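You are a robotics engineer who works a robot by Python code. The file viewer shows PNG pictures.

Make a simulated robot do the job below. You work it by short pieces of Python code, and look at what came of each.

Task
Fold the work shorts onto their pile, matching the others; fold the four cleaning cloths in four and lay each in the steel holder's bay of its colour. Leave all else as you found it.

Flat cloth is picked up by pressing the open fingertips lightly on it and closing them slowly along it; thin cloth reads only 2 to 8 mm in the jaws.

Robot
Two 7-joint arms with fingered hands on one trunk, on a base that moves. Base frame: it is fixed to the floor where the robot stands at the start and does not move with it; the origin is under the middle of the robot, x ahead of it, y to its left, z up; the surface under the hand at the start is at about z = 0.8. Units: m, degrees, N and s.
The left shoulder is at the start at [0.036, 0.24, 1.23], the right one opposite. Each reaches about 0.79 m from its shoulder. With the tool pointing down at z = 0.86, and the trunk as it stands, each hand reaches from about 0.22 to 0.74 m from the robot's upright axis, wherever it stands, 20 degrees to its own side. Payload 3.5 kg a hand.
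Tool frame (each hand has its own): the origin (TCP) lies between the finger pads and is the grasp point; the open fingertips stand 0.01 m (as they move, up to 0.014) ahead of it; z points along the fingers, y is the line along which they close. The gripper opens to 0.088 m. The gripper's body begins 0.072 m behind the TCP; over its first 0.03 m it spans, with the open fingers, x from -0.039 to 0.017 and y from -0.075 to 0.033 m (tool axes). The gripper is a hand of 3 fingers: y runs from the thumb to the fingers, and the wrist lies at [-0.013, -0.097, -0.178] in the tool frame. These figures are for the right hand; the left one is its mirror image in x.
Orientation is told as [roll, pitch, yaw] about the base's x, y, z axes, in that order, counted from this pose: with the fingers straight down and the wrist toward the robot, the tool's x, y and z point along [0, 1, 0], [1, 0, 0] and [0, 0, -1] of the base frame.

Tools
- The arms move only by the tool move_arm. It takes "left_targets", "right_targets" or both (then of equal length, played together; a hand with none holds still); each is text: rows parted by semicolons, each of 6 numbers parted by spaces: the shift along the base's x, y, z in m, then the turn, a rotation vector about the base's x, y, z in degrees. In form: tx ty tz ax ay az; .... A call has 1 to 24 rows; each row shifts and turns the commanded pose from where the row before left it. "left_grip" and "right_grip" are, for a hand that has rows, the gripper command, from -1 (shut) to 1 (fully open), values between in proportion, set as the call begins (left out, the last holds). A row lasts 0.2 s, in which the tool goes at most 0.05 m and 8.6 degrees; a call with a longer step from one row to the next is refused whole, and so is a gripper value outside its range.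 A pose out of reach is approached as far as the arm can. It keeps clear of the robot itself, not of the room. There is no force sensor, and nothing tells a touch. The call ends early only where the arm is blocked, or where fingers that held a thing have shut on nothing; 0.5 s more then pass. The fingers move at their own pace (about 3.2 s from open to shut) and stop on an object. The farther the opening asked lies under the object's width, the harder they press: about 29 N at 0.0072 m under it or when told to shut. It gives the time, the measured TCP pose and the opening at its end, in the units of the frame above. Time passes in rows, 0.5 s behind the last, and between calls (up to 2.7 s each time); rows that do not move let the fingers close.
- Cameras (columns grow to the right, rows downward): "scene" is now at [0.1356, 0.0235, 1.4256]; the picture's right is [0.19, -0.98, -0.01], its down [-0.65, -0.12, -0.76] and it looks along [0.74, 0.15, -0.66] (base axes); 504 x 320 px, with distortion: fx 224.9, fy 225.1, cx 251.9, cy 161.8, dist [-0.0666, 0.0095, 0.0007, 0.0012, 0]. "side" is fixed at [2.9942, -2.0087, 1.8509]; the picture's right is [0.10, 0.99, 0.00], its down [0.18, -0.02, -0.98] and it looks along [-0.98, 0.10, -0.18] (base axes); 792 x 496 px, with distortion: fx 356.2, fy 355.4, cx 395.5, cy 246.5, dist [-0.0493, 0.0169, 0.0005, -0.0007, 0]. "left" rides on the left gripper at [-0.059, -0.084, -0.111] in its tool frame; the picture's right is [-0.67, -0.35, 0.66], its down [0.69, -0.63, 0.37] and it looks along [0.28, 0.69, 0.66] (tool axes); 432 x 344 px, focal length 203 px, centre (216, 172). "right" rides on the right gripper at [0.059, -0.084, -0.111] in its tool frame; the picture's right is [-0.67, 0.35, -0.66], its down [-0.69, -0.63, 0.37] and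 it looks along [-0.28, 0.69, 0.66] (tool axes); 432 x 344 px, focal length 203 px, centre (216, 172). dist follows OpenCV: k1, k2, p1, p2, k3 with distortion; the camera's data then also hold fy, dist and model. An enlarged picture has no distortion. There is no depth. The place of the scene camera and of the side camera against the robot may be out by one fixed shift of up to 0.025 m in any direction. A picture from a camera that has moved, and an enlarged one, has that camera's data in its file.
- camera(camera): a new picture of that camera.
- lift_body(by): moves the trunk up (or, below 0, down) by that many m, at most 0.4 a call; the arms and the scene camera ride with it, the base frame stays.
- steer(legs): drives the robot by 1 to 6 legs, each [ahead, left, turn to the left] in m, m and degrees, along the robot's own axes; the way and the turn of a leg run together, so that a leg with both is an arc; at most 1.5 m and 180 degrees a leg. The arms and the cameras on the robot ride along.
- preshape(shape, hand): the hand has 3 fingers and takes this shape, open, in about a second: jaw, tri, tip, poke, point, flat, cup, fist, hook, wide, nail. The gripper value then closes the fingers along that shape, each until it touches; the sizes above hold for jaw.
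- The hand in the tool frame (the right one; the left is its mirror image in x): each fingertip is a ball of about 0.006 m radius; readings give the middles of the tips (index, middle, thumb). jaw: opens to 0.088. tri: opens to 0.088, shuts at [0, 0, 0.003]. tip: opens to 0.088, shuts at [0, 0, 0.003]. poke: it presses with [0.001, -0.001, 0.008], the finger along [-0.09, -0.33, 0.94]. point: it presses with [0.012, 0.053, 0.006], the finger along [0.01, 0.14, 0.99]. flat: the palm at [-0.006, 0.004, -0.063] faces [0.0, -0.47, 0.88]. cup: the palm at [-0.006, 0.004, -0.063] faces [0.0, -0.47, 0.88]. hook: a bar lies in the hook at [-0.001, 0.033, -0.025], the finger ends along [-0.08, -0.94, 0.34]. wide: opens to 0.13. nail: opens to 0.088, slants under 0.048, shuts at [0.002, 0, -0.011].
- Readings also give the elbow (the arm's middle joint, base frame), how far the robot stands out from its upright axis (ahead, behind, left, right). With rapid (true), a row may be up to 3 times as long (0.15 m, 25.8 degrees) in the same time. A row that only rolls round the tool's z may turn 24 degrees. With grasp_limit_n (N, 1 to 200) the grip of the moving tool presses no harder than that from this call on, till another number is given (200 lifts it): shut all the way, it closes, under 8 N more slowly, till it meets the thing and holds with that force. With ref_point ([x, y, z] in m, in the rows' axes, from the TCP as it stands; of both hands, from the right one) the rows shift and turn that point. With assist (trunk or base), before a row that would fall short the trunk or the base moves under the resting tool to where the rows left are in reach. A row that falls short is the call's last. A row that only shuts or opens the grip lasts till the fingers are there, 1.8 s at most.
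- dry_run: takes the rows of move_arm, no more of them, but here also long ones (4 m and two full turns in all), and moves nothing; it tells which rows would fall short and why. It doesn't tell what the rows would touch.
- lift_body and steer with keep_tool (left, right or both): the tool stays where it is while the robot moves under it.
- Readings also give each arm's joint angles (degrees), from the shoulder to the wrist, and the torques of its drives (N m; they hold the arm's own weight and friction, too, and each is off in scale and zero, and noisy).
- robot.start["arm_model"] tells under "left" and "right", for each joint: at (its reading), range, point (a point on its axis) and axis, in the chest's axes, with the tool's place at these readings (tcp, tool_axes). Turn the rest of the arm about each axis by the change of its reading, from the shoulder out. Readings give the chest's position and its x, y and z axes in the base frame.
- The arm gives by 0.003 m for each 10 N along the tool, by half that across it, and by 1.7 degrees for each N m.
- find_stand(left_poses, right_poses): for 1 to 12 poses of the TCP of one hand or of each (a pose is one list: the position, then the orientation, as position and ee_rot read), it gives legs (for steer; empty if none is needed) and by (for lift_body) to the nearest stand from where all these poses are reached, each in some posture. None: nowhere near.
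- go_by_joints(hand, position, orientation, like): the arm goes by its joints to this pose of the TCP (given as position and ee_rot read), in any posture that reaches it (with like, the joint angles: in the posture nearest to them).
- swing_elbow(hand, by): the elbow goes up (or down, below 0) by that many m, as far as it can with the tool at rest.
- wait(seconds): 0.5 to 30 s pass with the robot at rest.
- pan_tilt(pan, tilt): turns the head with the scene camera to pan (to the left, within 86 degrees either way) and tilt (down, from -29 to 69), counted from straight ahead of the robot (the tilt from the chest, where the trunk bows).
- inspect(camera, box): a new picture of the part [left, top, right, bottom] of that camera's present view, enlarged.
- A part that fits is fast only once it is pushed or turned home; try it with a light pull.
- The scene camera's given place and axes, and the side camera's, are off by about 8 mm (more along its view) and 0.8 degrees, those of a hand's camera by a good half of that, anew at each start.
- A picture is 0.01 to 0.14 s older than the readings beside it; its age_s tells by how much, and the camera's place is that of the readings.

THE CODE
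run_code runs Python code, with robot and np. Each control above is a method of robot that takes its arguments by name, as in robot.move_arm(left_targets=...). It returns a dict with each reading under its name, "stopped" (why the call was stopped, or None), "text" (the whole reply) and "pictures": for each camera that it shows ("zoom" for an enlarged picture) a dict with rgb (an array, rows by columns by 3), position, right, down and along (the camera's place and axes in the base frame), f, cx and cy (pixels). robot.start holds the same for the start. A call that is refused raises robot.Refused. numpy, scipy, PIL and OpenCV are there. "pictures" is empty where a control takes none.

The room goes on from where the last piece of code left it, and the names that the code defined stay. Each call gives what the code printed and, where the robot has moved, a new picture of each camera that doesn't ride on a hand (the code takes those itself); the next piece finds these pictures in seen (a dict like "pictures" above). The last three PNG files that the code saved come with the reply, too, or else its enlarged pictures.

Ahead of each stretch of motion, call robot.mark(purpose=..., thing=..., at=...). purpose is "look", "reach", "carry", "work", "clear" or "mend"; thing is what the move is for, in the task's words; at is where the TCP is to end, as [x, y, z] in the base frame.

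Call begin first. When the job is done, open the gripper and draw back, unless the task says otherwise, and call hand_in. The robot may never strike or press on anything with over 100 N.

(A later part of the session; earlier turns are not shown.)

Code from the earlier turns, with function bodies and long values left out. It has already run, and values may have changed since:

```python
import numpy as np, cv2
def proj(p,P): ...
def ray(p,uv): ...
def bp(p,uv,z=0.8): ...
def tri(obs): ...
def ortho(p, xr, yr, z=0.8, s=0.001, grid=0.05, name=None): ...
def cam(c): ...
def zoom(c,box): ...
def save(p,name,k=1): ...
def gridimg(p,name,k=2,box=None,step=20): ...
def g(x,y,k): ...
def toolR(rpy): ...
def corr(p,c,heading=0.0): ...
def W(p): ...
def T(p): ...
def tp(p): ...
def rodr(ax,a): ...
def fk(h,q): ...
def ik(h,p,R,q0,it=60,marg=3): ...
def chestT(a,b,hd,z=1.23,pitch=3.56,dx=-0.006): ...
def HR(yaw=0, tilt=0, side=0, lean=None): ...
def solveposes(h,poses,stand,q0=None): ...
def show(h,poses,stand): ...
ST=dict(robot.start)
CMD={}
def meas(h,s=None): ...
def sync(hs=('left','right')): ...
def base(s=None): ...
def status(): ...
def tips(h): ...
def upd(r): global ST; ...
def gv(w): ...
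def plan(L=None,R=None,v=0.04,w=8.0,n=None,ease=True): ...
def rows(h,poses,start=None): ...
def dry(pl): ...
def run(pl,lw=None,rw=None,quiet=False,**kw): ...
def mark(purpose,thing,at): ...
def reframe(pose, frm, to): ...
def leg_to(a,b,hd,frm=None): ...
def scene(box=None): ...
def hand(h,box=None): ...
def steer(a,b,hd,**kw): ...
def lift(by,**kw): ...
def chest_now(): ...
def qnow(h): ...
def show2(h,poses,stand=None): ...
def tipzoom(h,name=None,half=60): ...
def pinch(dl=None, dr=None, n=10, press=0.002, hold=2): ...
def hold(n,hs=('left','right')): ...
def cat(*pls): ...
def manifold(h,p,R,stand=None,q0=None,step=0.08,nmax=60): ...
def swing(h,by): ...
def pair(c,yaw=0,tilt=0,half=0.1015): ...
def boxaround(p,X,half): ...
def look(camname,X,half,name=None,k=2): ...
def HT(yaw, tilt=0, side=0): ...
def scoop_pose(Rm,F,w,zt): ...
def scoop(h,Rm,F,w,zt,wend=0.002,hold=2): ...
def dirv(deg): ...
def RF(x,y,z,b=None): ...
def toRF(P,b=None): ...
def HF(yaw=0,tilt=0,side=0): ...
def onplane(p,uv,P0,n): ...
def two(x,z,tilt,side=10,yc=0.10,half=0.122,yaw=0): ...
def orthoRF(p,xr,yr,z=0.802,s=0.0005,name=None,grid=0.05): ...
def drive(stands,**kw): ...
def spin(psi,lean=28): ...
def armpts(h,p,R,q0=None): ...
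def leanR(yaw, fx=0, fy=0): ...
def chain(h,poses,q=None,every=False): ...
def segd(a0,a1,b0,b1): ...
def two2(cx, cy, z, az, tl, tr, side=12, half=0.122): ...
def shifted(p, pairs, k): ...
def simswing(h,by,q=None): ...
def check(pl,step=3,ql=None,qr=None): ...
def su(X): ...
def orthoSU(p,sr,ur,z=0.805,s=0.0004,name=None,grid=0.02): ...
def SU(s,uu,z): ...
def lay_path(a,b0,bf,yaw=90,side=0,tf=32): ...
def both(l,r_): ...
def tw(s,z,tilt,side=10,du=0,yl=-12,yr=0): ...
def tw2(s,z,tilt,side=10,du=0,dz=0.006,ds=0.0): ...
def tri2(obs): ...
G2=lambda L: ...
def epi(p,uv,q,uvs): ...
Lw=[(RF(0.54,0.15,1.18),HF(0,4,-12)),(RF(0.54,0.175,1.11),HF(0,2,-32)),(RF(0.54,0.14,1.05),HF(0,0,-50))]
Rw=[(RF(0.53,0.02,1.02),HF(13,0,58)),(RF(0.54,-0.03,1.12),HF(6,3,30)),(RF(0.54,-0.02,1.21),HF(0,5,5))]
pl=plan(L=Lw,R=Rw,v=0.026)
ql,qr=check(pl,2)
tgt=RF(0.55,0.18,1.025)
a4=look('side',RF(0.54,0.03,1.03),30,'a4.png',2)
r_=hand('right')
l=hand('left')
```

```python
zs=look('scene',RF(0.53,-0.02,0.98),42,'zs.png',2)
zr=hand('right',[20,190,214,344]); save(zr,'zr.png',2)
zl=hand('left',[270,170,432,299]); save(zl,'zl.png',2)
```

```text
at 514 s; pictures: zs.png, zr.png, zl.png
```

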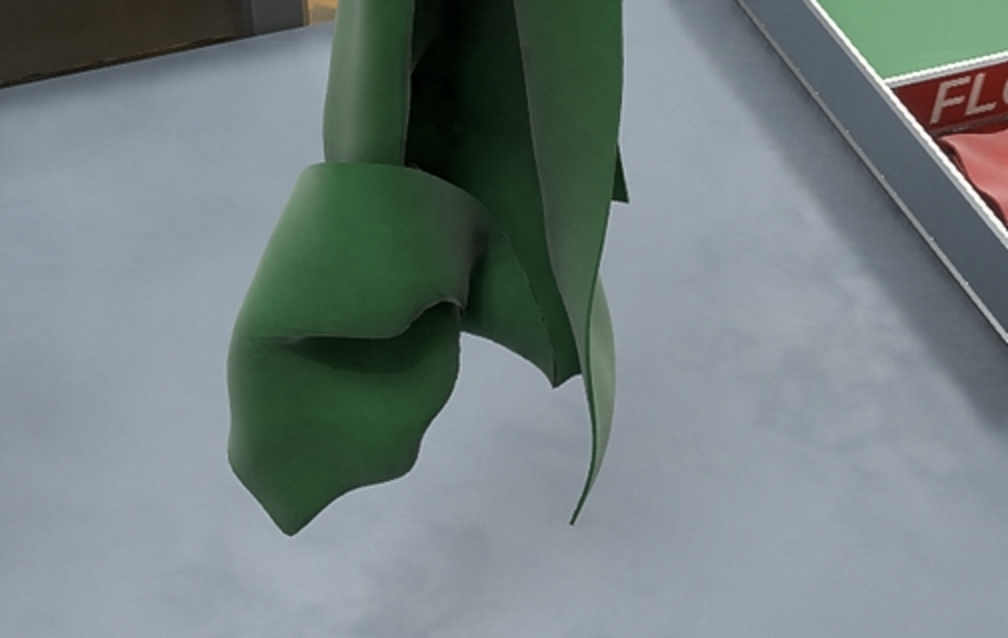

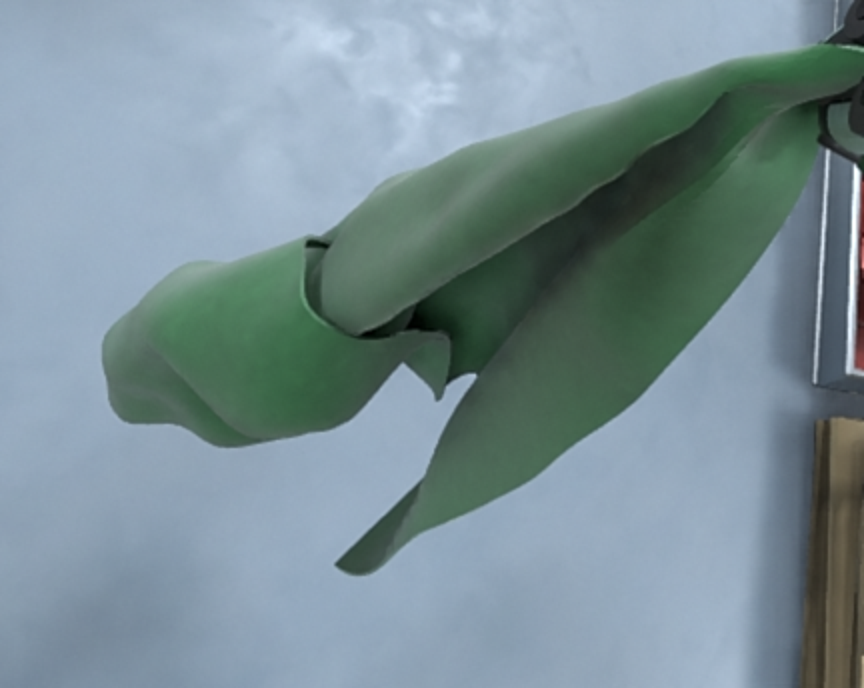

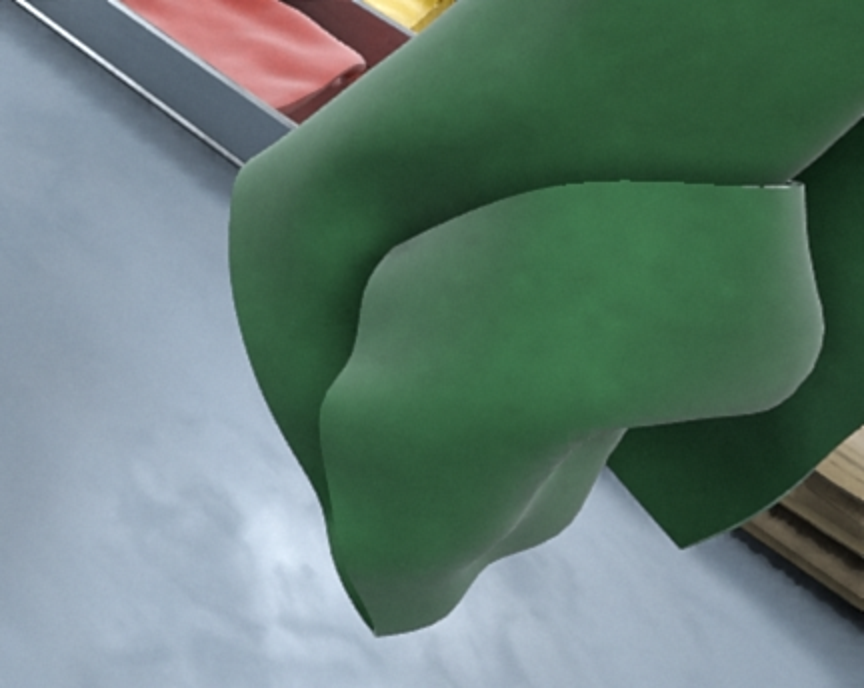

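```python
tl=tips('left'); tr=tips('right')
print([((proj(a4,x)+0.5)*2).round() for x in list(tr[:2])+list(tl[:2])])
oa=shifted(a4,[(tr[0],(766,165)),(tr[1],(727,165)),(tl[0],(1240,622)),(tl[1],(1257,652))],2); print(oa)
os_=np.array([-2.4,12.9])*30/42
Cc,e=tri([(a4,g(579,592,2)-oa),(zs,g(629,202,2)-os_)]); print('C',toRF(Cc).round(3),e)
Aa,e=tri([(zr,g(336,565,2)),(zs,g(572,524,2)-os_),(zl,g(682,548,2))]); print('A',toRF(Aa).round(3),e, 'in side',((proj(a4,Aa)+oa+0.5)*2).round())
Dd,e=tri([(zr,g(438,400,2)),(zs,g(555,386,2)-os_)]); print('tip',toRF(Dd).round(3),e)
Ee,e=tri([(zl,g(376,635,2)),(zs,g(290,535,2)-os_),(a4,g(783,698,2)-oa)]); print('low',toRF(Ee).round(3),e)
Ff,e=tri([(zl,g(803,185,2)),(zr,g(305,240,2))]); print('cuff top',toRF(Ff).round(3),e)
for px in [(622,170),(618,148)]:
    X,e=epi(zs,g(*px,2)-os_,a4,[x-oa for x in G2([(579,592),(605,540),(632,487),(690,380)])]); print('BC edge',toRF(X).round(3),round(e,1))
for px in [(615,202)]:
    X,e=epi(zs,g(*px,2)-os_,a4,[x-oa for x in G2([(579,592),(650,625),(765,682)])]); print('CD edge',toRF(X).round(3),round(e,1))
for px in [(236,180),(230,260),(255,370),(300,460),(325,520)]:
    X,e=epi(zl,g(*px,2),a4,[x-oa for x in G2([(579,592),(650,625),(765,682),(783,698)])]); print('CD edge via left cam',toRF(X).round(3),round(e,1))
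```

```text
[array([734., 135.]), array([697., 138.]), array([1213.,  587.]), array([1229.,  617.])]
[14.7145 15.9762]
C [ 0.57  -0.061  0.997] [array([6.4, 1.1]), array([8.8, 0.4])]
A [ 0.484 -0.04   0.959] [array([-5.7,  6. ]), array([ 1.3, -0.2]), array([-6.8, -8.1])] in side [620. 628.]
tip [ 0.535 -0.037  0.962] [array([-1.7, -0.6]), array([ 2. , -0.5])]
low [0.492 0.033 0.94 ] [array([-1.4, -5.9]), array([11.7,  6.2]), array([ 9.6, -0.6])]
cuff top [0.513 0.029 1.061] [array([-24.5, -27.7]), array([-15.2,  19.4])]
BC edge [ 0.527 -0.048  1.039] 0.1
BC edge [ 0.527 -0.046  1.045] 0.1
CD edge [ 0.575 -0.052  0.994] 0.1
CD edge via left cam [0.584 0.007 0.971] 0.2
CD edge via left cam [0.568 0.017 0.96 ] 0.1
CD edge via left cam [0.545 0.022 0.948] 5.4
CD edge via left cam [0.524 0.024 0.944] 4.1
CD edge via left cam [0.512 0.026 0.94 ] 4.5
at 514 s; pictures: none, as the robot has not moved
```

```python
c,Rc=chest_now()
az=90; f=np.array([1.,0]); u=np.array([0,1.]); c0=np.array([0.55,0.08])
Rw=[(RF(0.51,-0.02,1.205),HF(65,2,2)),(RF(0.485,-0.02,1.20),HF(130,0,0))]
Lw=[(RF(0.56,0.165,1.015),HF(-22,0,-68)),(RF(0.565,0.13,1.005),HF(-42,0,-75))]
pl=plan(L=Lw,R=Rw,v=0.03,w=7.5); ql,qr=check(pl,3); t=dry(pl)['text']
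def plan_from(L0,R0,**kw):
    old=dict(CMD); CMD['left'],CMD['right']=L0,R0
    try: return plan(**kw)
    finally: CMD.update(old)
g0=(RF(0.49,0.02,0.985),HF(-45,0,-78))
pl2=plan_from(Lw[-1],Rw[-1],L=[g0],R=[Rw[-1]]); ql,qr=check(pl2,3,ql,qr)
e_=tw(0,1.13,15,14)
pl3=plan_from(g0,Rw[-1],L=[(RF(0.52,0.11,1.03),HF(-35,3,-58)),(RF(0.545,0.18,1.09),HF(-22,9,-33)),e_[0]],R=[(RF(0.51,-0.03,1.19),HF(85,3,4)),(RF(0.535,-0.04,1.16),HF(40,9,9)),e_[1]],v=0.03,w=7.5); ql,qr=check(pl3,3,ql,qr)
```

```text
0 d 0.273 arms 0.35 L 0.000 [ 44.  69. -29. 106. 107. -40.  60.] [0.22 0.5  1.06] R 0.000 [ 110.   44.  -54.   93.  109. -117.  107.] [ 0.36 -0.3   1.25]
3 d 0.273 arms 0.35 L 0.000 [ 45.  63. -26.  98. 122. -49.  46.] [0.23 0.48 1.04] R 0.000 [ 102.   44.  -43.   93.  110. -111.   82.] [ 0.36 -0.32  1.22]
6 d 0.271 arms 0.35 L 0.000 [ 47.  57. -25.  90. 133. -59.  38.] [0.25 0.46 1.03] R 0.000 [  98.   42.  -35.   90.  118. -110.   57.] [ 0.37 -0.32  1.2 ]
9 d 0.270 arms 0.35 L 0.000 [ 50.  52. -25.  81. 142. -70.  33.] [0.27 0.44 1.02] R 0.000 [  96.   38.  -31.   83.  129. -115.   37.] [ 0.37 -0.3   1.19]
12 d 0.267 arms 0.35 L 0.000 [ 54.  48. -27.  72. 149. -80.  30.] [0.29 0.42 1.02] R 0.000 [  97.   34.  -29.   75.  143. -123.   20.] [ 0.38 -0.28  1.19]
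15 d 0.263 arms 0.34 L 0.000 [ 59.  43. -28.  62. 156. -90.  29.] [0.31 0.39 1.02] R 0.000 [ 100.   31.  -31.   65.  160. -136.    8.] [ 0.38 -0.26  1.2 ]
18 d 0.259 arms 0.34 L 0.000 [ 63.  39. -30.  53. 161. -99.  29.] [0.33 0.37 1.03] R 0.046 [  98.   27.  -25.   61.  161. -146.   -1.] [ 0.38 -0.25  1.18]
19 rows; dry: right hand would fall short: row 18, 19 (row 18: joint 5 at its end (1 is at the shoulder); short by 0.004 m and 7.0 degrees; another posture of the arm reaches the last pose; with assist the robot looks for a place from which the rows are in reach)
left fingertips at the last pose, as now bent (base frame): [[0.793, 0.281, 1.01], [0.796, 0.282, 0.996], [0.788, 0.324, 1.005]]
right fingertips at the last pose, as now bent (base frame): [[0.632, 0.233, 1.196], [0.647, 0.234, 1.195], [0.639, 0.229, 1.196]]
0 d 0.250 arms 0.33 L 0.000 [ 61.  39. -30.  58. 159. -95.  29.] [0.32 0.37 1.02] R 0.046 [  98.   27.  -25.   61.  161. -146.   -1.] [ 0.38 -0.25  1.18]
3 d 0.220 arms 0.29 L 0.000 [ 54.  35. -32.  77. 149. -79.  30.] [0.3  0.36 0.98] R 0.046 [  98.   27.  -25.   61.  161. -146.   -1.] [ 0.38 -0.25  1.18]
4 d 0.219 arms 0.29 L 0.000 [ 54.  34. -33.  79. 147. -77.  31.] [0.3  0.36 0.98] R 0.046 [  98.   27.  -25.   61.  161. -146.   -1.] [ 0.38 -0.25  1.18]
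0 d 0.217 arms 0.29 L 0.000 [ 54.  36. -33.  80. 146. -76.  31.] [0.3  0.37 0.98] R 0.037 [  98.   27.  -25.   61.  161. -146.    2.] [ 0.38 -0.25  1.18]
3 d 0.212 arms 0.28 L 0.000 [ 54.  45. -31.  86. 141. -74.  33.] [0.29 0.41 1.01] R 0.000 [  96.   29.  -23.   67.  154. -139.   16.] [ 0.38 -0.26  1.18]
6 d 0.213 arms 0.28 L 0.000 [ 55.  53. -29.  91. 135. -71.  36.] [0.28 0.44 1.04] R 0.000 [  91.   32.  -21.   76.  137. -127.   28.] [ 0.38 -0.28  1.15]
9 d 0.220 arms 0.28 L 0.000 [ 58.  62. -28.  97. 125. -68.  42.] [0.27 0.46 1.08] R 0.000 [  85.   34.  -19.   88.  120. -117.   43.] [ 0.37 -0.31  1.13]
12 d 0.231 arms 0.29 L 0.000 [ 62.  69. -29. 103. 114. -67.  50.] [0.26 0.48 1.11] R 0.000 [  81.   37.  -22.   98.  105. -111.   62.] [ 0.37 -0.33  1.11]
15 d 0.242 arms 0.29 L 0.000 [ 67.  74. -32. 110. 100. -70.  62.] [0.25 0.49 1.14] R 0.000 [  79.   40.  -28.  108.   90. -112.   87.] [ 0.36 -0.34  1.11]
18 d 0.249 arms 0.28 L 0.000 [ 72.  76. -35. 116.  90. -77.  73.] [0.25 0.49 1.16] R 0.000 [  81.   40.  -35.  112.   83. -120.  112.] [ 0.36 -0.33  1.11]
at 514 s; pictures: scene, side
```

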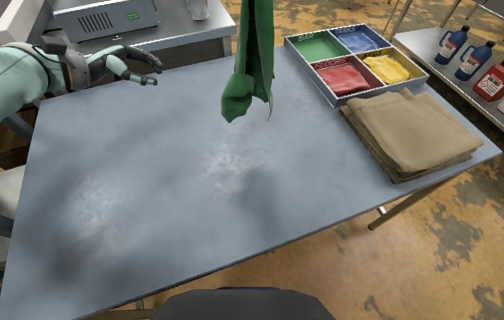

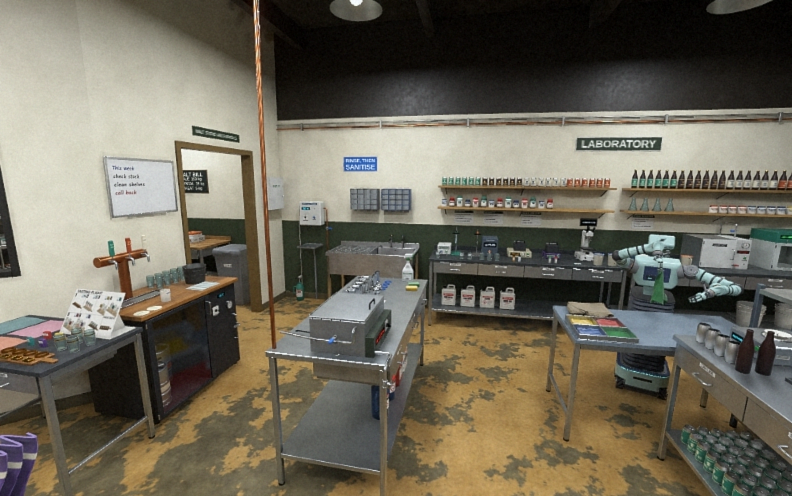

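```python
for x,y,z in [(0.485,0.03,1.17),(0.47,0.04,1.15),(0.47,0.07,1.15),(0.46,0.0,1.16)]:
  for ps,tl_,sd in [(125,0,0),(125,0,-8),(125,-8,0),(135,0,-8)]:
    pl=plan(R=[(RF((0.54+x)/2,(y-0.02)/2,(1.21+z)/2),HF(ps/2,2+tl_/2,2+sd/2)),(RF(x,y,z),HF(ps,tl_,sd))],v=0.03,w=7.5)
    q=qnow('right')
    for p,R in pl['right']: q,e,P=armpts('right',p,R,q)
    print((x,y,z),(ps,tl_,sd),'%.3f'%e,np.degrees(q).round(),P[3].round(2))
```

```text
(0.485, 0.03, 1.17) (125, 0, 0) 0.000 [ 102.   22.  -33.   58.  161. -140.   -2.] [ 0.38 -0.21  1.19]
(0.485, 0.03, 1.17) (125, 0, -8) 0.000 [  97.   24.  -29.   68.  151. -133.   -7.] [ 0.38 -0.23  1.17]
(0.485, 0.03, 1.17) (125, -8, 0) 0.000 [ 104.   21.  -36.   58.  160. -144.    1.] [ 0.38 -0.2   1.2 ]
(0.485, 0.03, 1.17) (135, 0, -8) 0.000 [ 100.   22.  -31.   61.  160. -140.  -12.] [ 0.38 -0.22  1.18]
(0.47, 0.04, 1.15) (125, 0, 0) 0.000 [  98.   22.  -33.   65.  156. -135.   -1.] [ 0.38 -0.22  1.17]
(0.47, 0.04, 1.15) (125, 0, -8) 0.000 [  94.   23.  -30.   74.  148. -129.   -6.] [ 0.38 -0.23  1.15]
(0.47, 0.04, 1.15) (125, -8, 0) 0.000 [ 101.   21.  -36.   65.  156. -139.    2.] [ 0.38 -0.21  1.18]
(0.47, 0.04, 1.15) (135, 0, -8) 0.000 [  96.   22.  -31.   68.  156. -136.  -12.] [ 0.38 -0.22  1.16]
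(0.47, 0.07, 1.15) (125, 0, 0) 0.000 [ 100.   17.  -32.   60.  153. -134.   -3.] [ 0.38 -0.19  1.17]
(0.47, 0.07, 1.15) (125, 0, -8) 0.000 [  96.   19.  -30.   70.  144. -127.   -7.] [ 0.38 -0.21  1.16]
(0.47, 0.07, 1.15) (125, -8, 0) 0.000 [ 103.   16.  -36.   59.  152. -138.    0.] [ 0.38 -0.18  1.19]
(0.47, 0.07, 1.15) (135, 0, -8) 0.000 [  98.   17.  -30.   63.  152. -135.  -13.] [ 0.38 -0.19  1.17]
(0.46, 0.0, 1.16) (125, 0, 0) 0.003 [  95.   29.  -33.   74.  161. -135.    1.] [ 0.38 -0.26  1.17]
(0.46, 0.0, 1.16) (125, 0, -8) 0.000 [  92.   30.  -29.   80.  154. -131.   -3.] [ 0.38 -0.27  1.15]
(0.46, 0.0, 1.16) (125, -8, 0) 0.002 [ 100.   31.  -41.   74.  161. -134.    0.] [ 0.38 -0.26  1.19]
(0.46, 0.0, 1.16) (135, 0, -8) 0.003 [  94.   30.  -33.   76.  161. -133.  -11.] [ 0.38 -0.26  1.17]
at 514 s; pictures: none, as the robot has not moved
```

```python
Rw=[(RF(0.51,0.01,1.19),HF(64,2,0)),(RF(0.48,0.04,1.17),HF(128,0,-6))]
Lw=[(RF(0.553,0.183,1.005),HF(-18,0,-67)),(RF(0.55,0.18,0.985),HF(-36,0,-74))]
pl=plan(L=Lw,R=Rw,v=0.03,w=7.0); ql,qr=check(pl,6); t=dry(pl)['text']
mark('carry','green cleaning cloth (turn its next corner to the left hand)',Rw[-1][0])
if t.startswith('every'): run(pl)
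a4=look('side',RF(0.48,0.06,1.0),28,'a4.png',2)
zs=look('scene',RF(0.49,0.07,0.97),55,'zs.png',2)
r_=hand('right'); l=hand('left'); both(l,r_)
```

```text
0 d 0.272 arms 0.35 L 0.000 [ 44.  69. -29. 106. 106. -40.  61.] [0.22 0.5  1.06] R 0.000 [ 110.   43.  -54.   93.  109. -118.  108.] [ 0.36 -0.3   1.25]
6 d 0.262 arms 0.34 L 0.000 [ 43.  60. -24.  93. 130. -55.  39.] [0.23 0.47 1.03] R 0.000 [  98.   39.  -38.   91.  113. -109.   62.] [ 0.37 -0.3   1.2 ]
12 d 0.252 arms 0.33 L 0.000 [ 47.  53. -24.  80. 145. -73.  30.] [0.26 0.45 1.01] R 0.000 [  95.   31.  -30.   80.  129. -115.   23.] [ 0.38 -0.27  1.17]
18 d 0.243 arms 0.33 L 0.000 [ 53.  47. -26.  64. 158. -92.  27.] [0.29 0.41 1.01] R 0.000 [  99.   22.  -30.   65.  152. -134.   -5.] [ 0.38 -0.22  1.18]
19 d 0.242 arms 0.33 L 0.000 [ 54.  46. -26.  63. 159. -93.  27.] [0.29 0.41 1.01] R 0.000 [  99.   22.  -30.   64.  155. -136.   -7.] [ 0.38 -0.22  1.18]
20 rows; dry: every row is in reach
left fingertips at the last pose, as now bent (base frame): [[0.814, 0.33, 0.989], [0.818, 0.331, 0.976], [0.804, 0.372, 0.985]]
right fingertips at the last pose, as now bent (base frame): [[0.665, 0.283, 1.167], [0.68, 0.284, 1.167], [0.672, 0.279, 1.167]]
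t 518.9 base [  0.091   0.602 -20.4  ] chest z 1.1384 stopped None
  left [0.6696 0.5797 0.9852] off [0.5 0.3 0.2] 0.4deg w 0.0321 elbow [0.498 0.879 0.995] q [51.3, 42.2, -17.4, 64.0, 153.0, -97.4, 32.1]
  right [0.5534 0.4715 1.1703] off [-1.3 -1.   0.3] 0.2deg w 0.0 elbow [0.372 0.265 1.178] q [98.9, 21.9, -29.5, 65.0, 155.4, -136.3, -5.2]
at 523 s; pictures: scene, side, a4.png, zs.png, m.png
```

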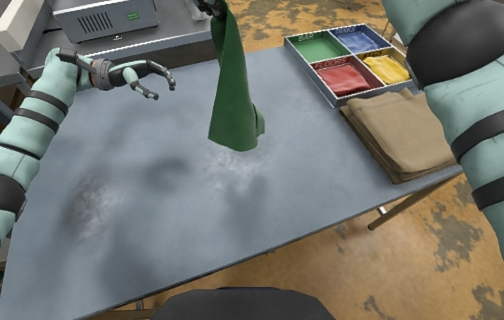

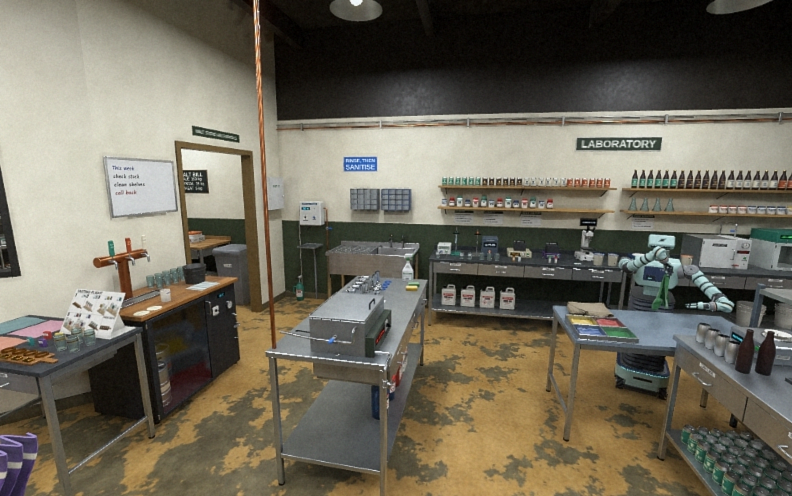

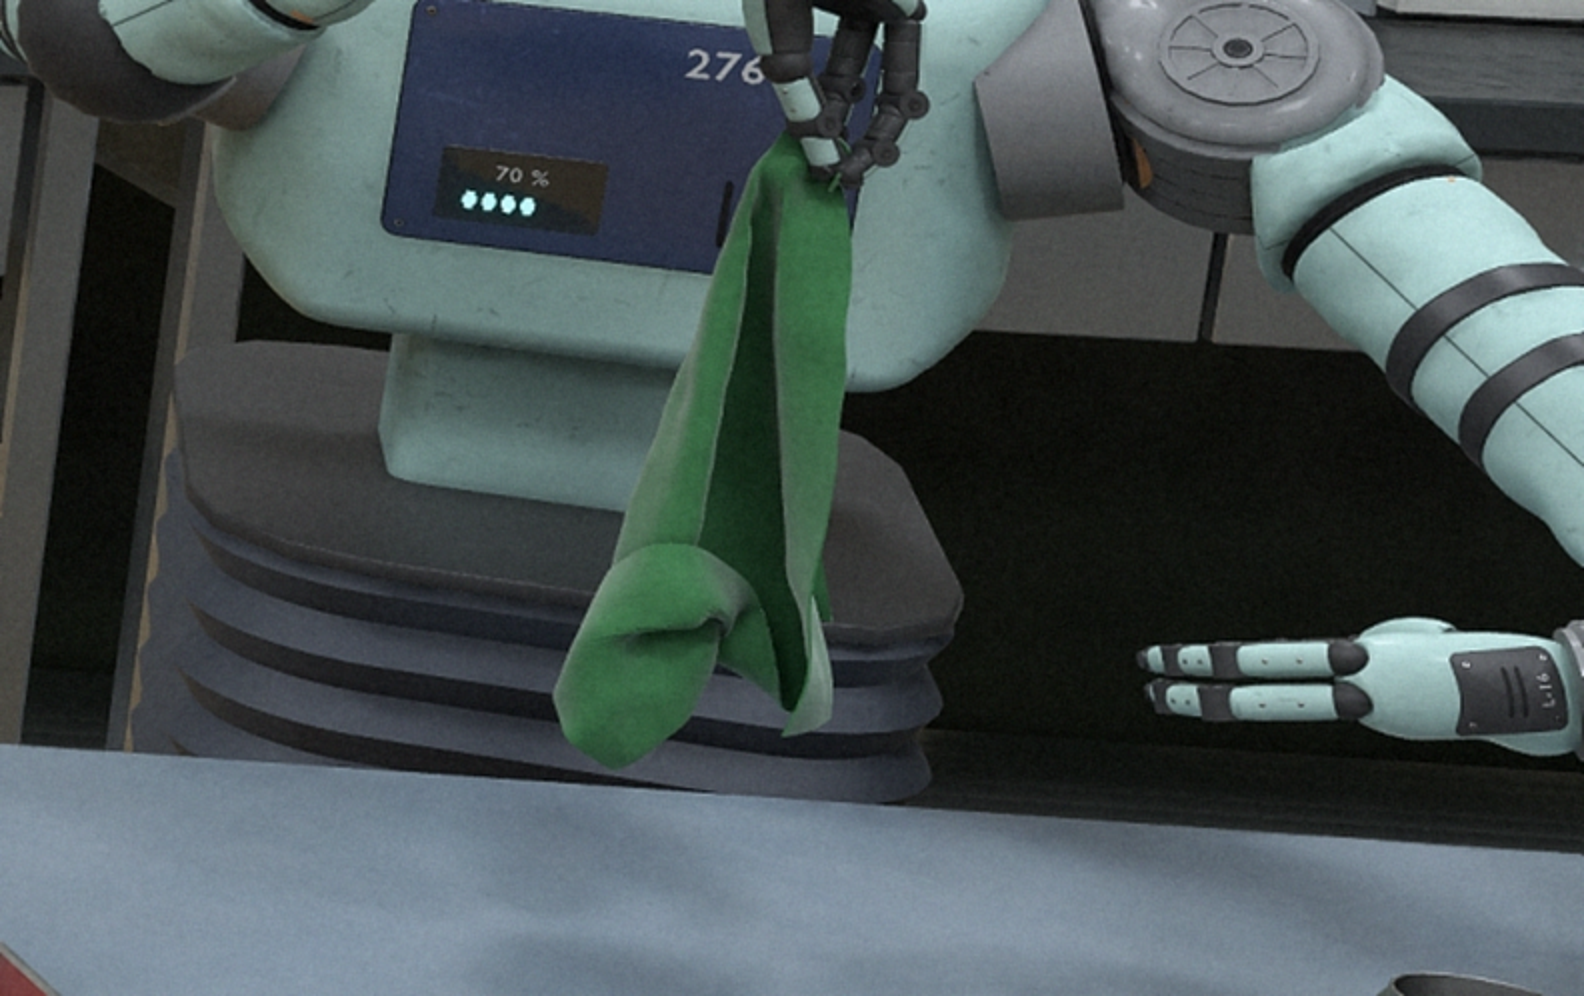

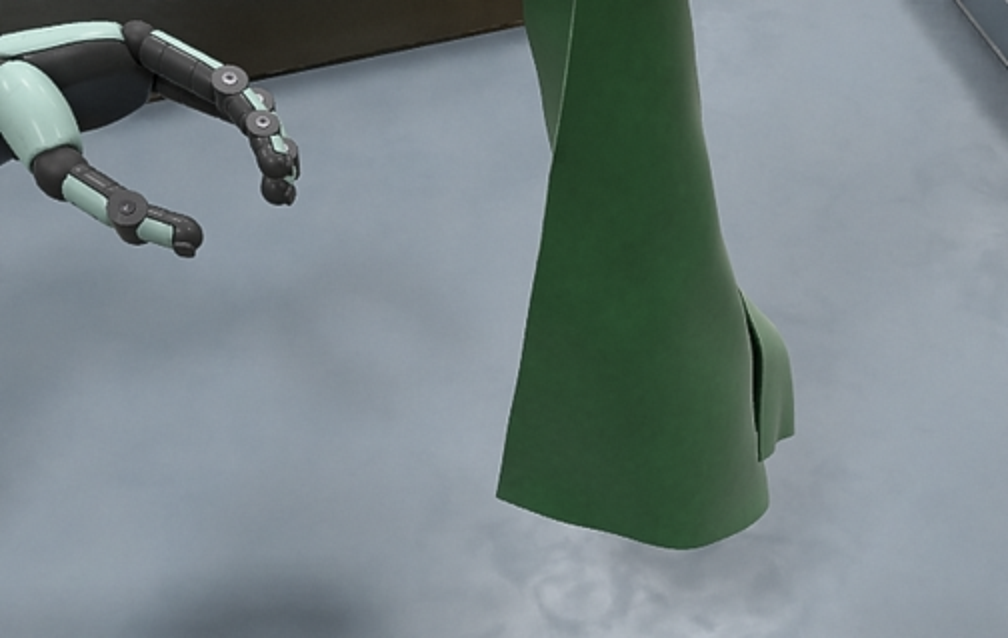

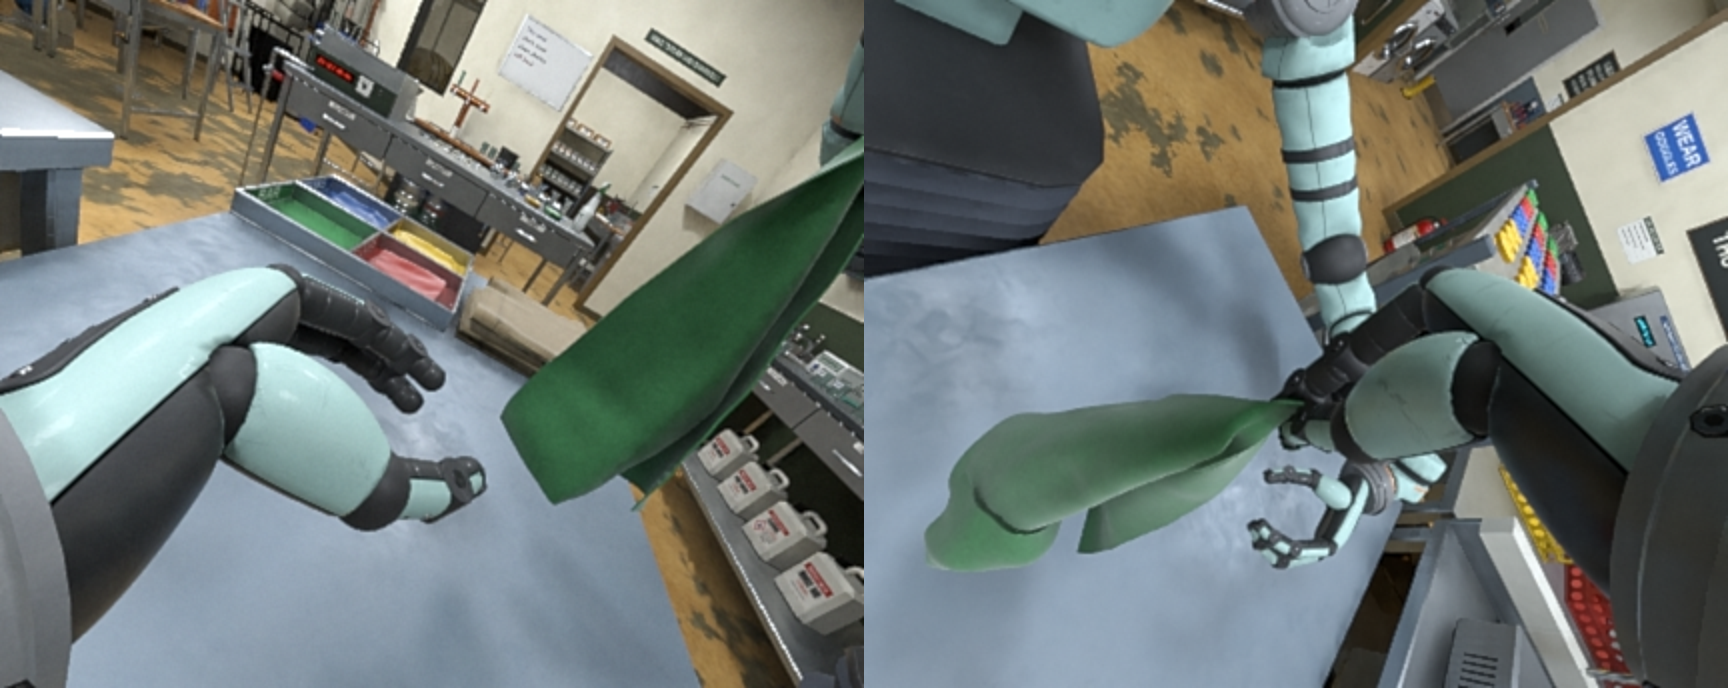

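```python
zl=hand('left',[240,150,420,293]); save(zl,'zl.png',2)
tl=tips('left')
oa=shifted(a4,[(tl[0],(1157,657)),(tl[1],(1162,697))],2); print(oa)
os_=shifted(zs,[(tl[0],(274,160)),(tl[1],(278,190)),(tl[2],(183,233))],2); print(os_)
ol=shifted(l,[(tl[0],(428,376)),(tl[1],(406,399)),(tl[2],(468,473))],2); print(ol)
Cc,e=tri([(a4,g(831,620,2)-oa),(zs,g(497,496,2)-os_),(l,g(634,511,2)-ol)]); print('C',toRF(Cc).round(3),e)
for px in [(510,420),(525,340),(540,250)]:
    X,e=epi(zs,g(*px,2)-os_,l,[x-ol for x in G2([(634,511),(670,475),(710,430),(750,380),(790,320)])]); print('BC edge',toRF(X).round(3),round(e,1))
for px in [(540,513),(600,529),(680,548)]:
    X,e=epi(zs,g(*px,2)-os_,l,[x-ol for x in G2([(634,511),(640,495),(632,483),(620,473)])]); print('CD edge',toRF(X).round(3),round(e,1))
```

```text
[13.4421 19.025 ]
[-1.033   6.6978]
[-2.0964  0.2313]
C [0.44  0.072 0.951] [array([2.2, 2.1]), array([ 3. , -2.4]), array([2.2, 1.1])]
BC edge [0.443 0.065 0.985] 0.0
BC edge [0.445 0.056 1.019] 0.2
BC edge [0.449 0.048 1.051] 0.2
CD edge [0.437 0.06  0.943] 0.8
CD edge [0.432 0.039 0.94 ] 0.1
CD edge [0.429 0.011 0.933] 0.1
at 524 s; pictures: zl.png
```

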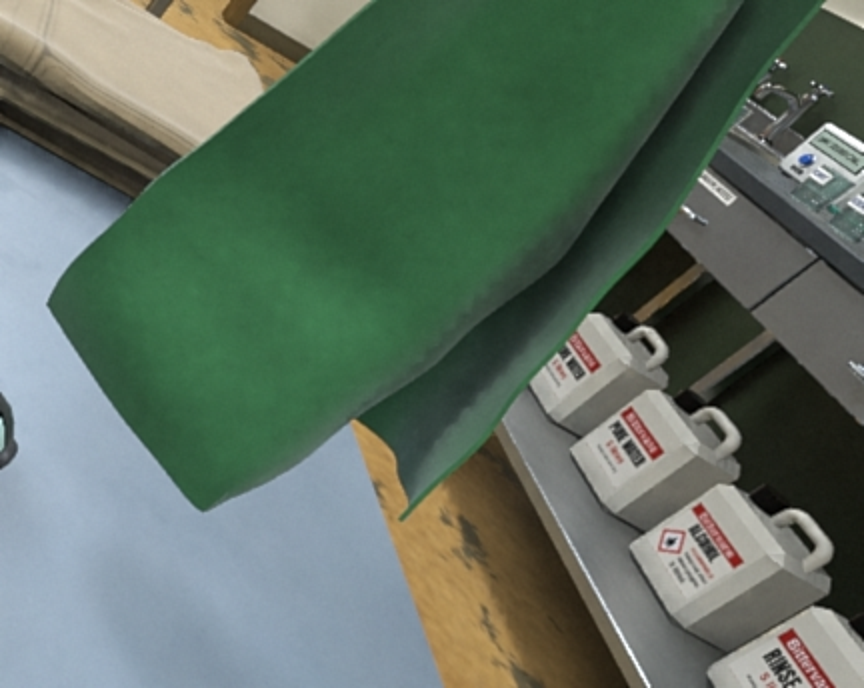

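```python
c,Rc=chest_now()
Rl=HF(-14,0,-77); Gl=RF(0.438,0.055,0.961)-Rl[:,2]*0.003; pre=Gl-Rl[:,2]*0.045
pl=plan(L=[(RF(0.485,0.155,0.978),HF(-22,0,-76)),(pre,Rl)],v=0.03); ql,qr=check(pl,2); t=dry(pl)['text']
print(toRF(pre))
mark('reach','green cleaning cloth (second corner)',Gl)
if t.startswith('every'): run(pl,lw=0.028)
zl=look('left',Cc+[0,0,0.015],75,'zl.png',2)
zs=look('scene',Cc+[0,0,0.015],30,'zs.png',2)
a4=look('side',Cc+[0,0,0.015],12,'a4.png',1)
tl=tips('left')
for nm,p,k in (('zl',zl,2),('zs',zs,2),('a4',a4,1)): print(nm,[((proj(p,x)+0.5)*k).round() for x in tl])
```

```text
0 d 0.237 arms 0.32 L 0.000 [ 47.  43. -16.  71. 150. -91.  33.] [0.27 0.41 0.98] R 0.000 [  99.   21.  -29.   64.  155. -136.   -6.] [ 0.38 -0.21  1.18]
2 d 0.224 arms 0.31 L 0.000 [ 30.  46. -12.  97. 135. -68.  37.] [0.2  0.44 0.95] R 0.000 [  99.   21.  -29.   64.  155. -136.   -6.] [ 0.38 -0.21  1.18]
4 d 0.212 arms 0.29 L 0.000 [ 23.  46. -14. 112. 117. -52.  45.] [0.16 0.45 0.93] R 0.000 [  99.   21.  -29.   64.  155. -136.   -6.] [ 0.38 -0.21  1.18]
5 d 0.209 arms 0.28 L 0.000 [ 22.  45. -16. 115. 111. -47.  48.] [0.16 0.44 0.93] R 0.000 [  99.   21.  -29.   64.  155. -136.   -6.] [ 0.38 -0.21  1.18]
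6 rows; dry: every row is in reach
left fingertips at the last pose, as now bent (base frame): [[0.694, 0.331, 0.976], [0.696, 0.333, 0.963], [0.669, 0.366, 0.972]]
[0.4493 0.1004 0.9718]
t 525.8 base [  0.091   0.602 -20.3  ] chest z 1.1379 stopped None
  left [0.5467 0.5402 0.9725] off [-0.3  0.3  0.7] 0.2deg w 0.0296 elbow [0.385 0.947 0.911] q [21.1, 40.3, -11.6, 116.1, 107.9, -54.0, 52.5]
  right [0.5536 0.4714 1.1702] off [-1.1 -1.2  0.2] 0.2deg w 0.0 elbow [0.372 0.266 1.178] q [99.0, 21.8, -29.5, 64.7, 155.4, -136.4, -5.3]
zl [array([309., 201.]), array([260., 250.]), array([383., 411.])]
zs [array([412., 174.]), array([414., 219.]), array([323., 355.])]
a4 [array([464., 257.]), array([466., 285.]), array([481., 247.])]
at 526 s; pictures: scene, side, zl.png, zs.png, a4.png
```

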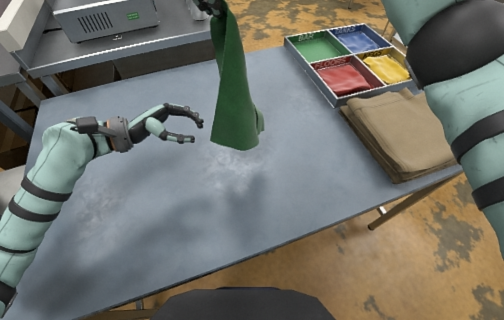

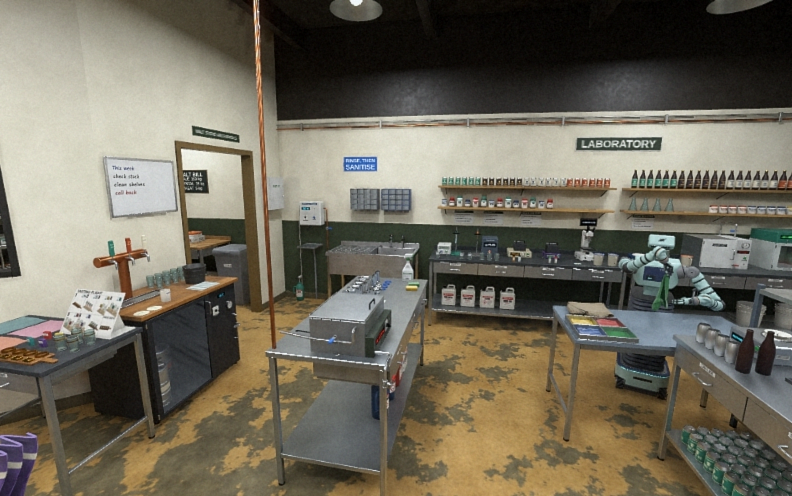

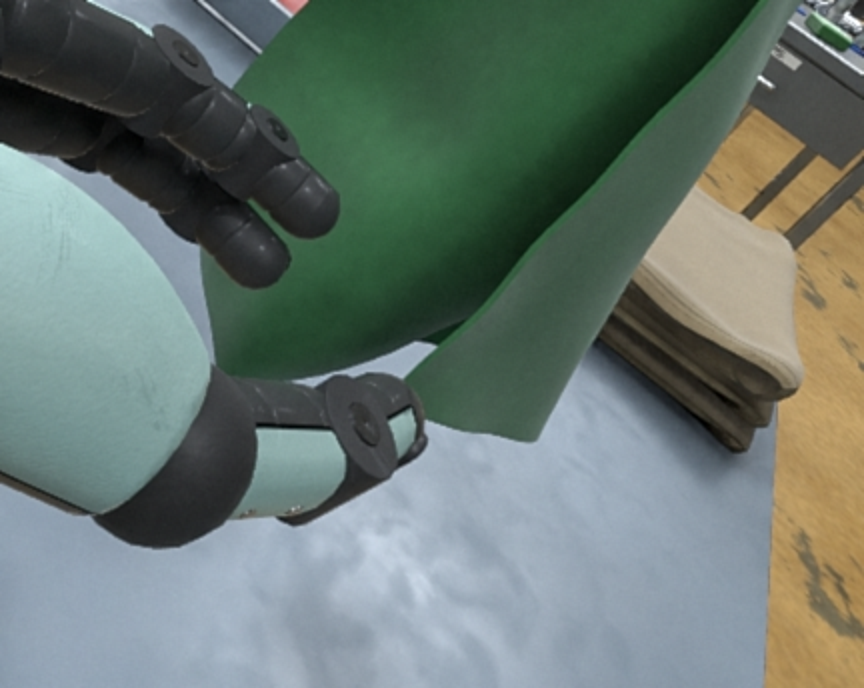

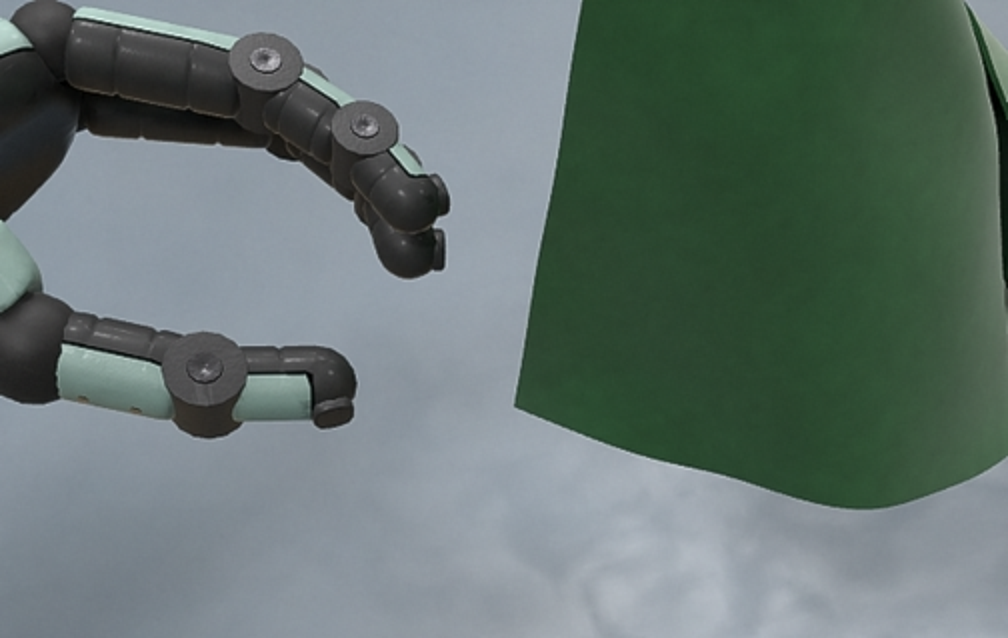

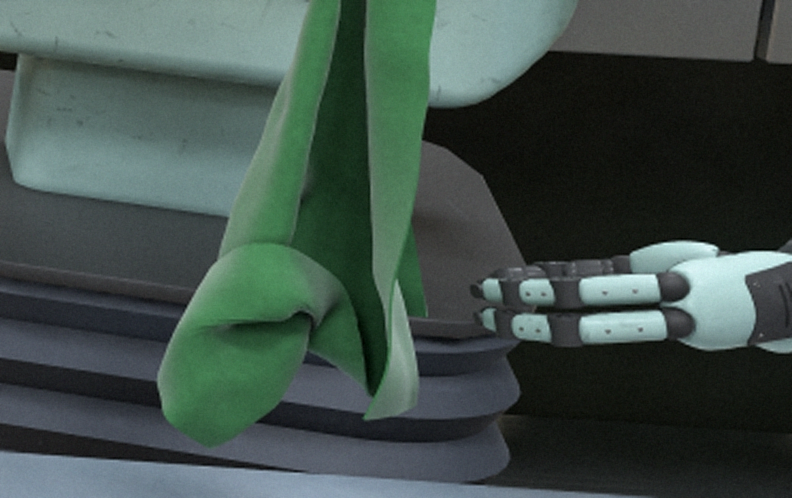

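```python
o_l=shifted(zl,[(tl[0],(308,205)),(tl[1],(258,256)),(tl[2],(388,410))],2)
o_s=shifted(zs,[(tl[0],(406,200)),(tl[1],(405,247)),(tl[2],(322,380))],2)
o_a=shifted(a4,[(tl[0],(487,291)),(tl[1],(490,319))],1)
print(o_l,o_s,o_a)
pL,RL=meas('left')
Cc,e=tri([(zs,g(514,406,2)-o_s),(a4,g(427,317,1)-o_a)]); print('C',toRF(Cc).round(4),e,(RL.T@(Cc-pL)).round(4),((proj(zl,Cc)+o_l+0.5)*2).round())
for px in [(524,340),(537,270),(552,190)]:
    X,e=epi(zs,g(*px,2)-o_s,zl,[x-o_l for x in G2([(385,400),(405,378),(440,343),(480,310),(530,245),(590,190),(640,130)])]); print('BC edge',toRF(X).round(3),round(e,1),(RL.T@(X-pL)).round(3))
for px in [(600,440),(660,460),(760,485)]:
    X,e=epi(zs,g(*px,2)-o_s,zl,[x-o_l for x in G2([(385,405),(425,425),(470,433),(537,441)])]); print('CD edge',toRF(X).round(3),round(e,1),(RL.T@(X-pL)).round(3))
```

```text
[0.3483 1.5622] [-2.6214 13.1467] [23.8105 33.9365]
C [0.4395 0.0734 0.9513] [array([-1.2, -0.3]), array([-1. , -0.1])] [ 0.0143 -0.0028  0.032 ] [388. 404.]
BC edge [0.441 0.069 0.968] 0.4 [-0.003 -0.     0.032]
BC edge [0.442 0.064 0.986] 0.5 [-0.021  0.002  0.032]
BC edge [0.443 0.059 1.006] 0.5 [-0.042  0.004  0.033]
CD edge [0.438 0.058 0.943] 0.3 [ 0.018 -0.001  0.049]
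CD edge [0.435 0.046 0.941] 0.1 [ 0.018 -0.001  0.061]
CD edge [0.434 0.028 0.935] 0.1 [0.02  0.003 0.08 ]
at 526 s; pictures: none, as the robot has not moved
```

```python
p0,R0=CMD['left']
tg=p0+R0@np.array([0.001,-0.001,0.0455])
run(plan(L=[(tg,R0)],v=0.014),quiet=True)
zl0=look('left',tg,60,'zl0.png',2)
run(hold(8,('left',)),lw=0)
print(ST['left_fingertips'])
zl=look('left',tg,60,'zl.png',2)
zs=look('scene',tg,30,'zs.png',2)
```

```text
t 531.0 base [  0.091   0.602 -20.4  ] chest z 1.1377 stopped None
  left [0.5211 0.5038 0.9614] off [-0.1 -0.2  0.8] 0.1deg w 0.0 elbow [0.38  0.924 0.894] q [21.6, 35.3, -16.6, 118.4, 96.9, -51.7, 57.4]
  right [0.5534 0.4713 1.1702] off [-1.3 -1.3  0.2] 0.1deg w 0.0 elbow [0.372 0.266 1.178] q [99.0, 21.8, -29.5, 64.7, 155.5, -136.4, -5.3]
[[-0.0034, -0.0082, -0.0009], [0.0098, 0.0018, 0.0061], [0.0013, 0.0033, -0.0003]]
at 533 s; pictures: scene, side, zl0.png, zl.png, zs.png
```

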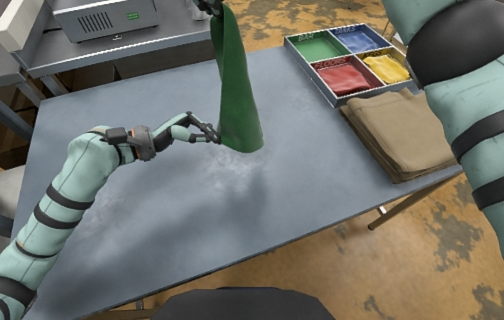

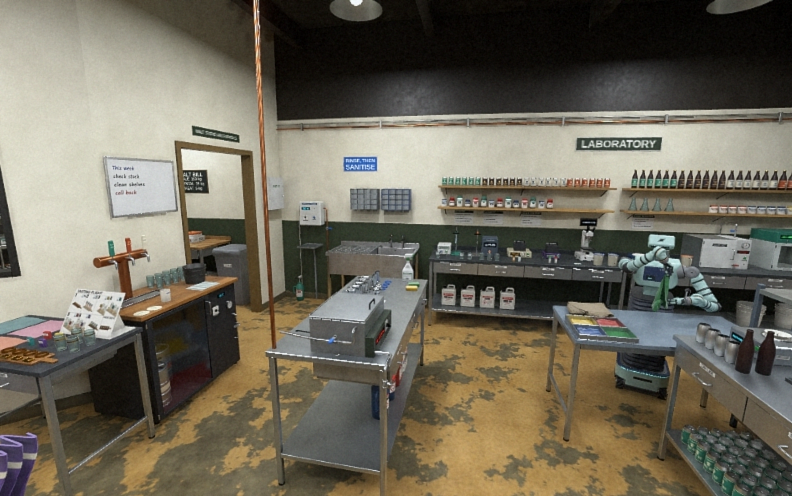

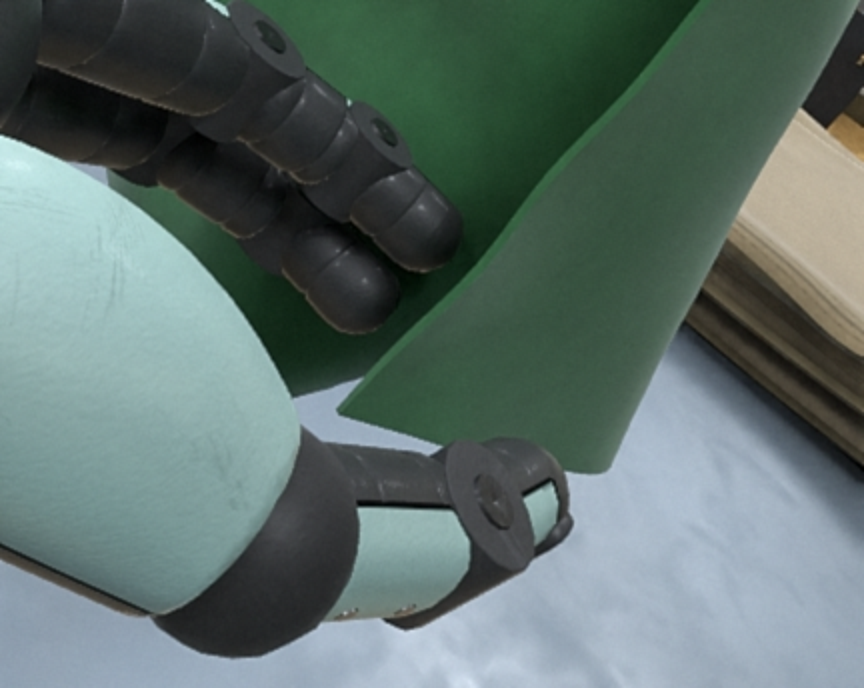

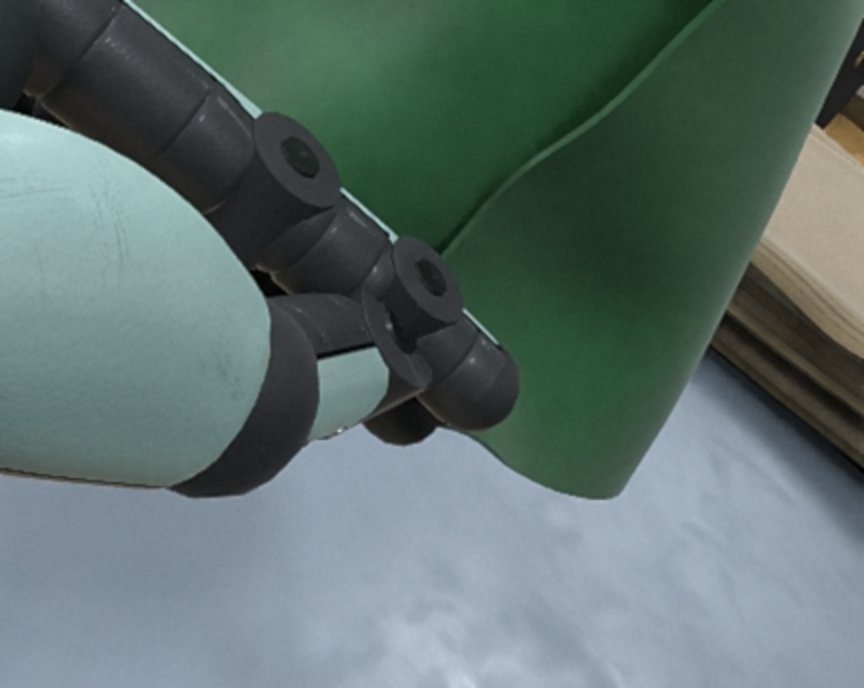

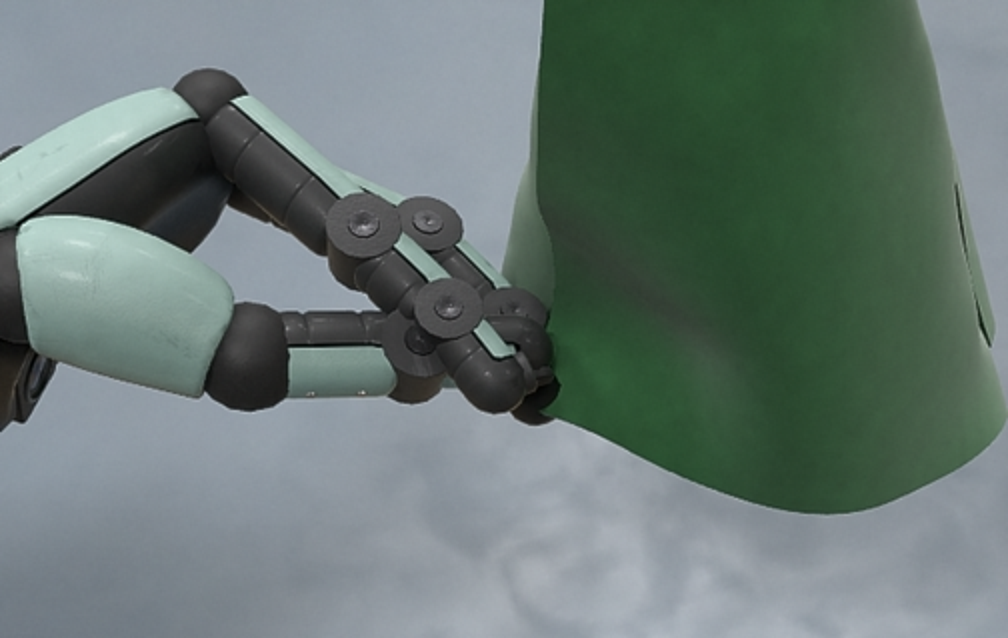

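```python
pL,RL=meas('left')
a4=look('side',pL,6,'a4.png',1)
zs=look('scene',pL,12,'zs.png',2)
zr=look('right',pL,30,'zr.png',2)
```

```text
at 533 s; pictures: a4.png, zs.png, zr.png
```

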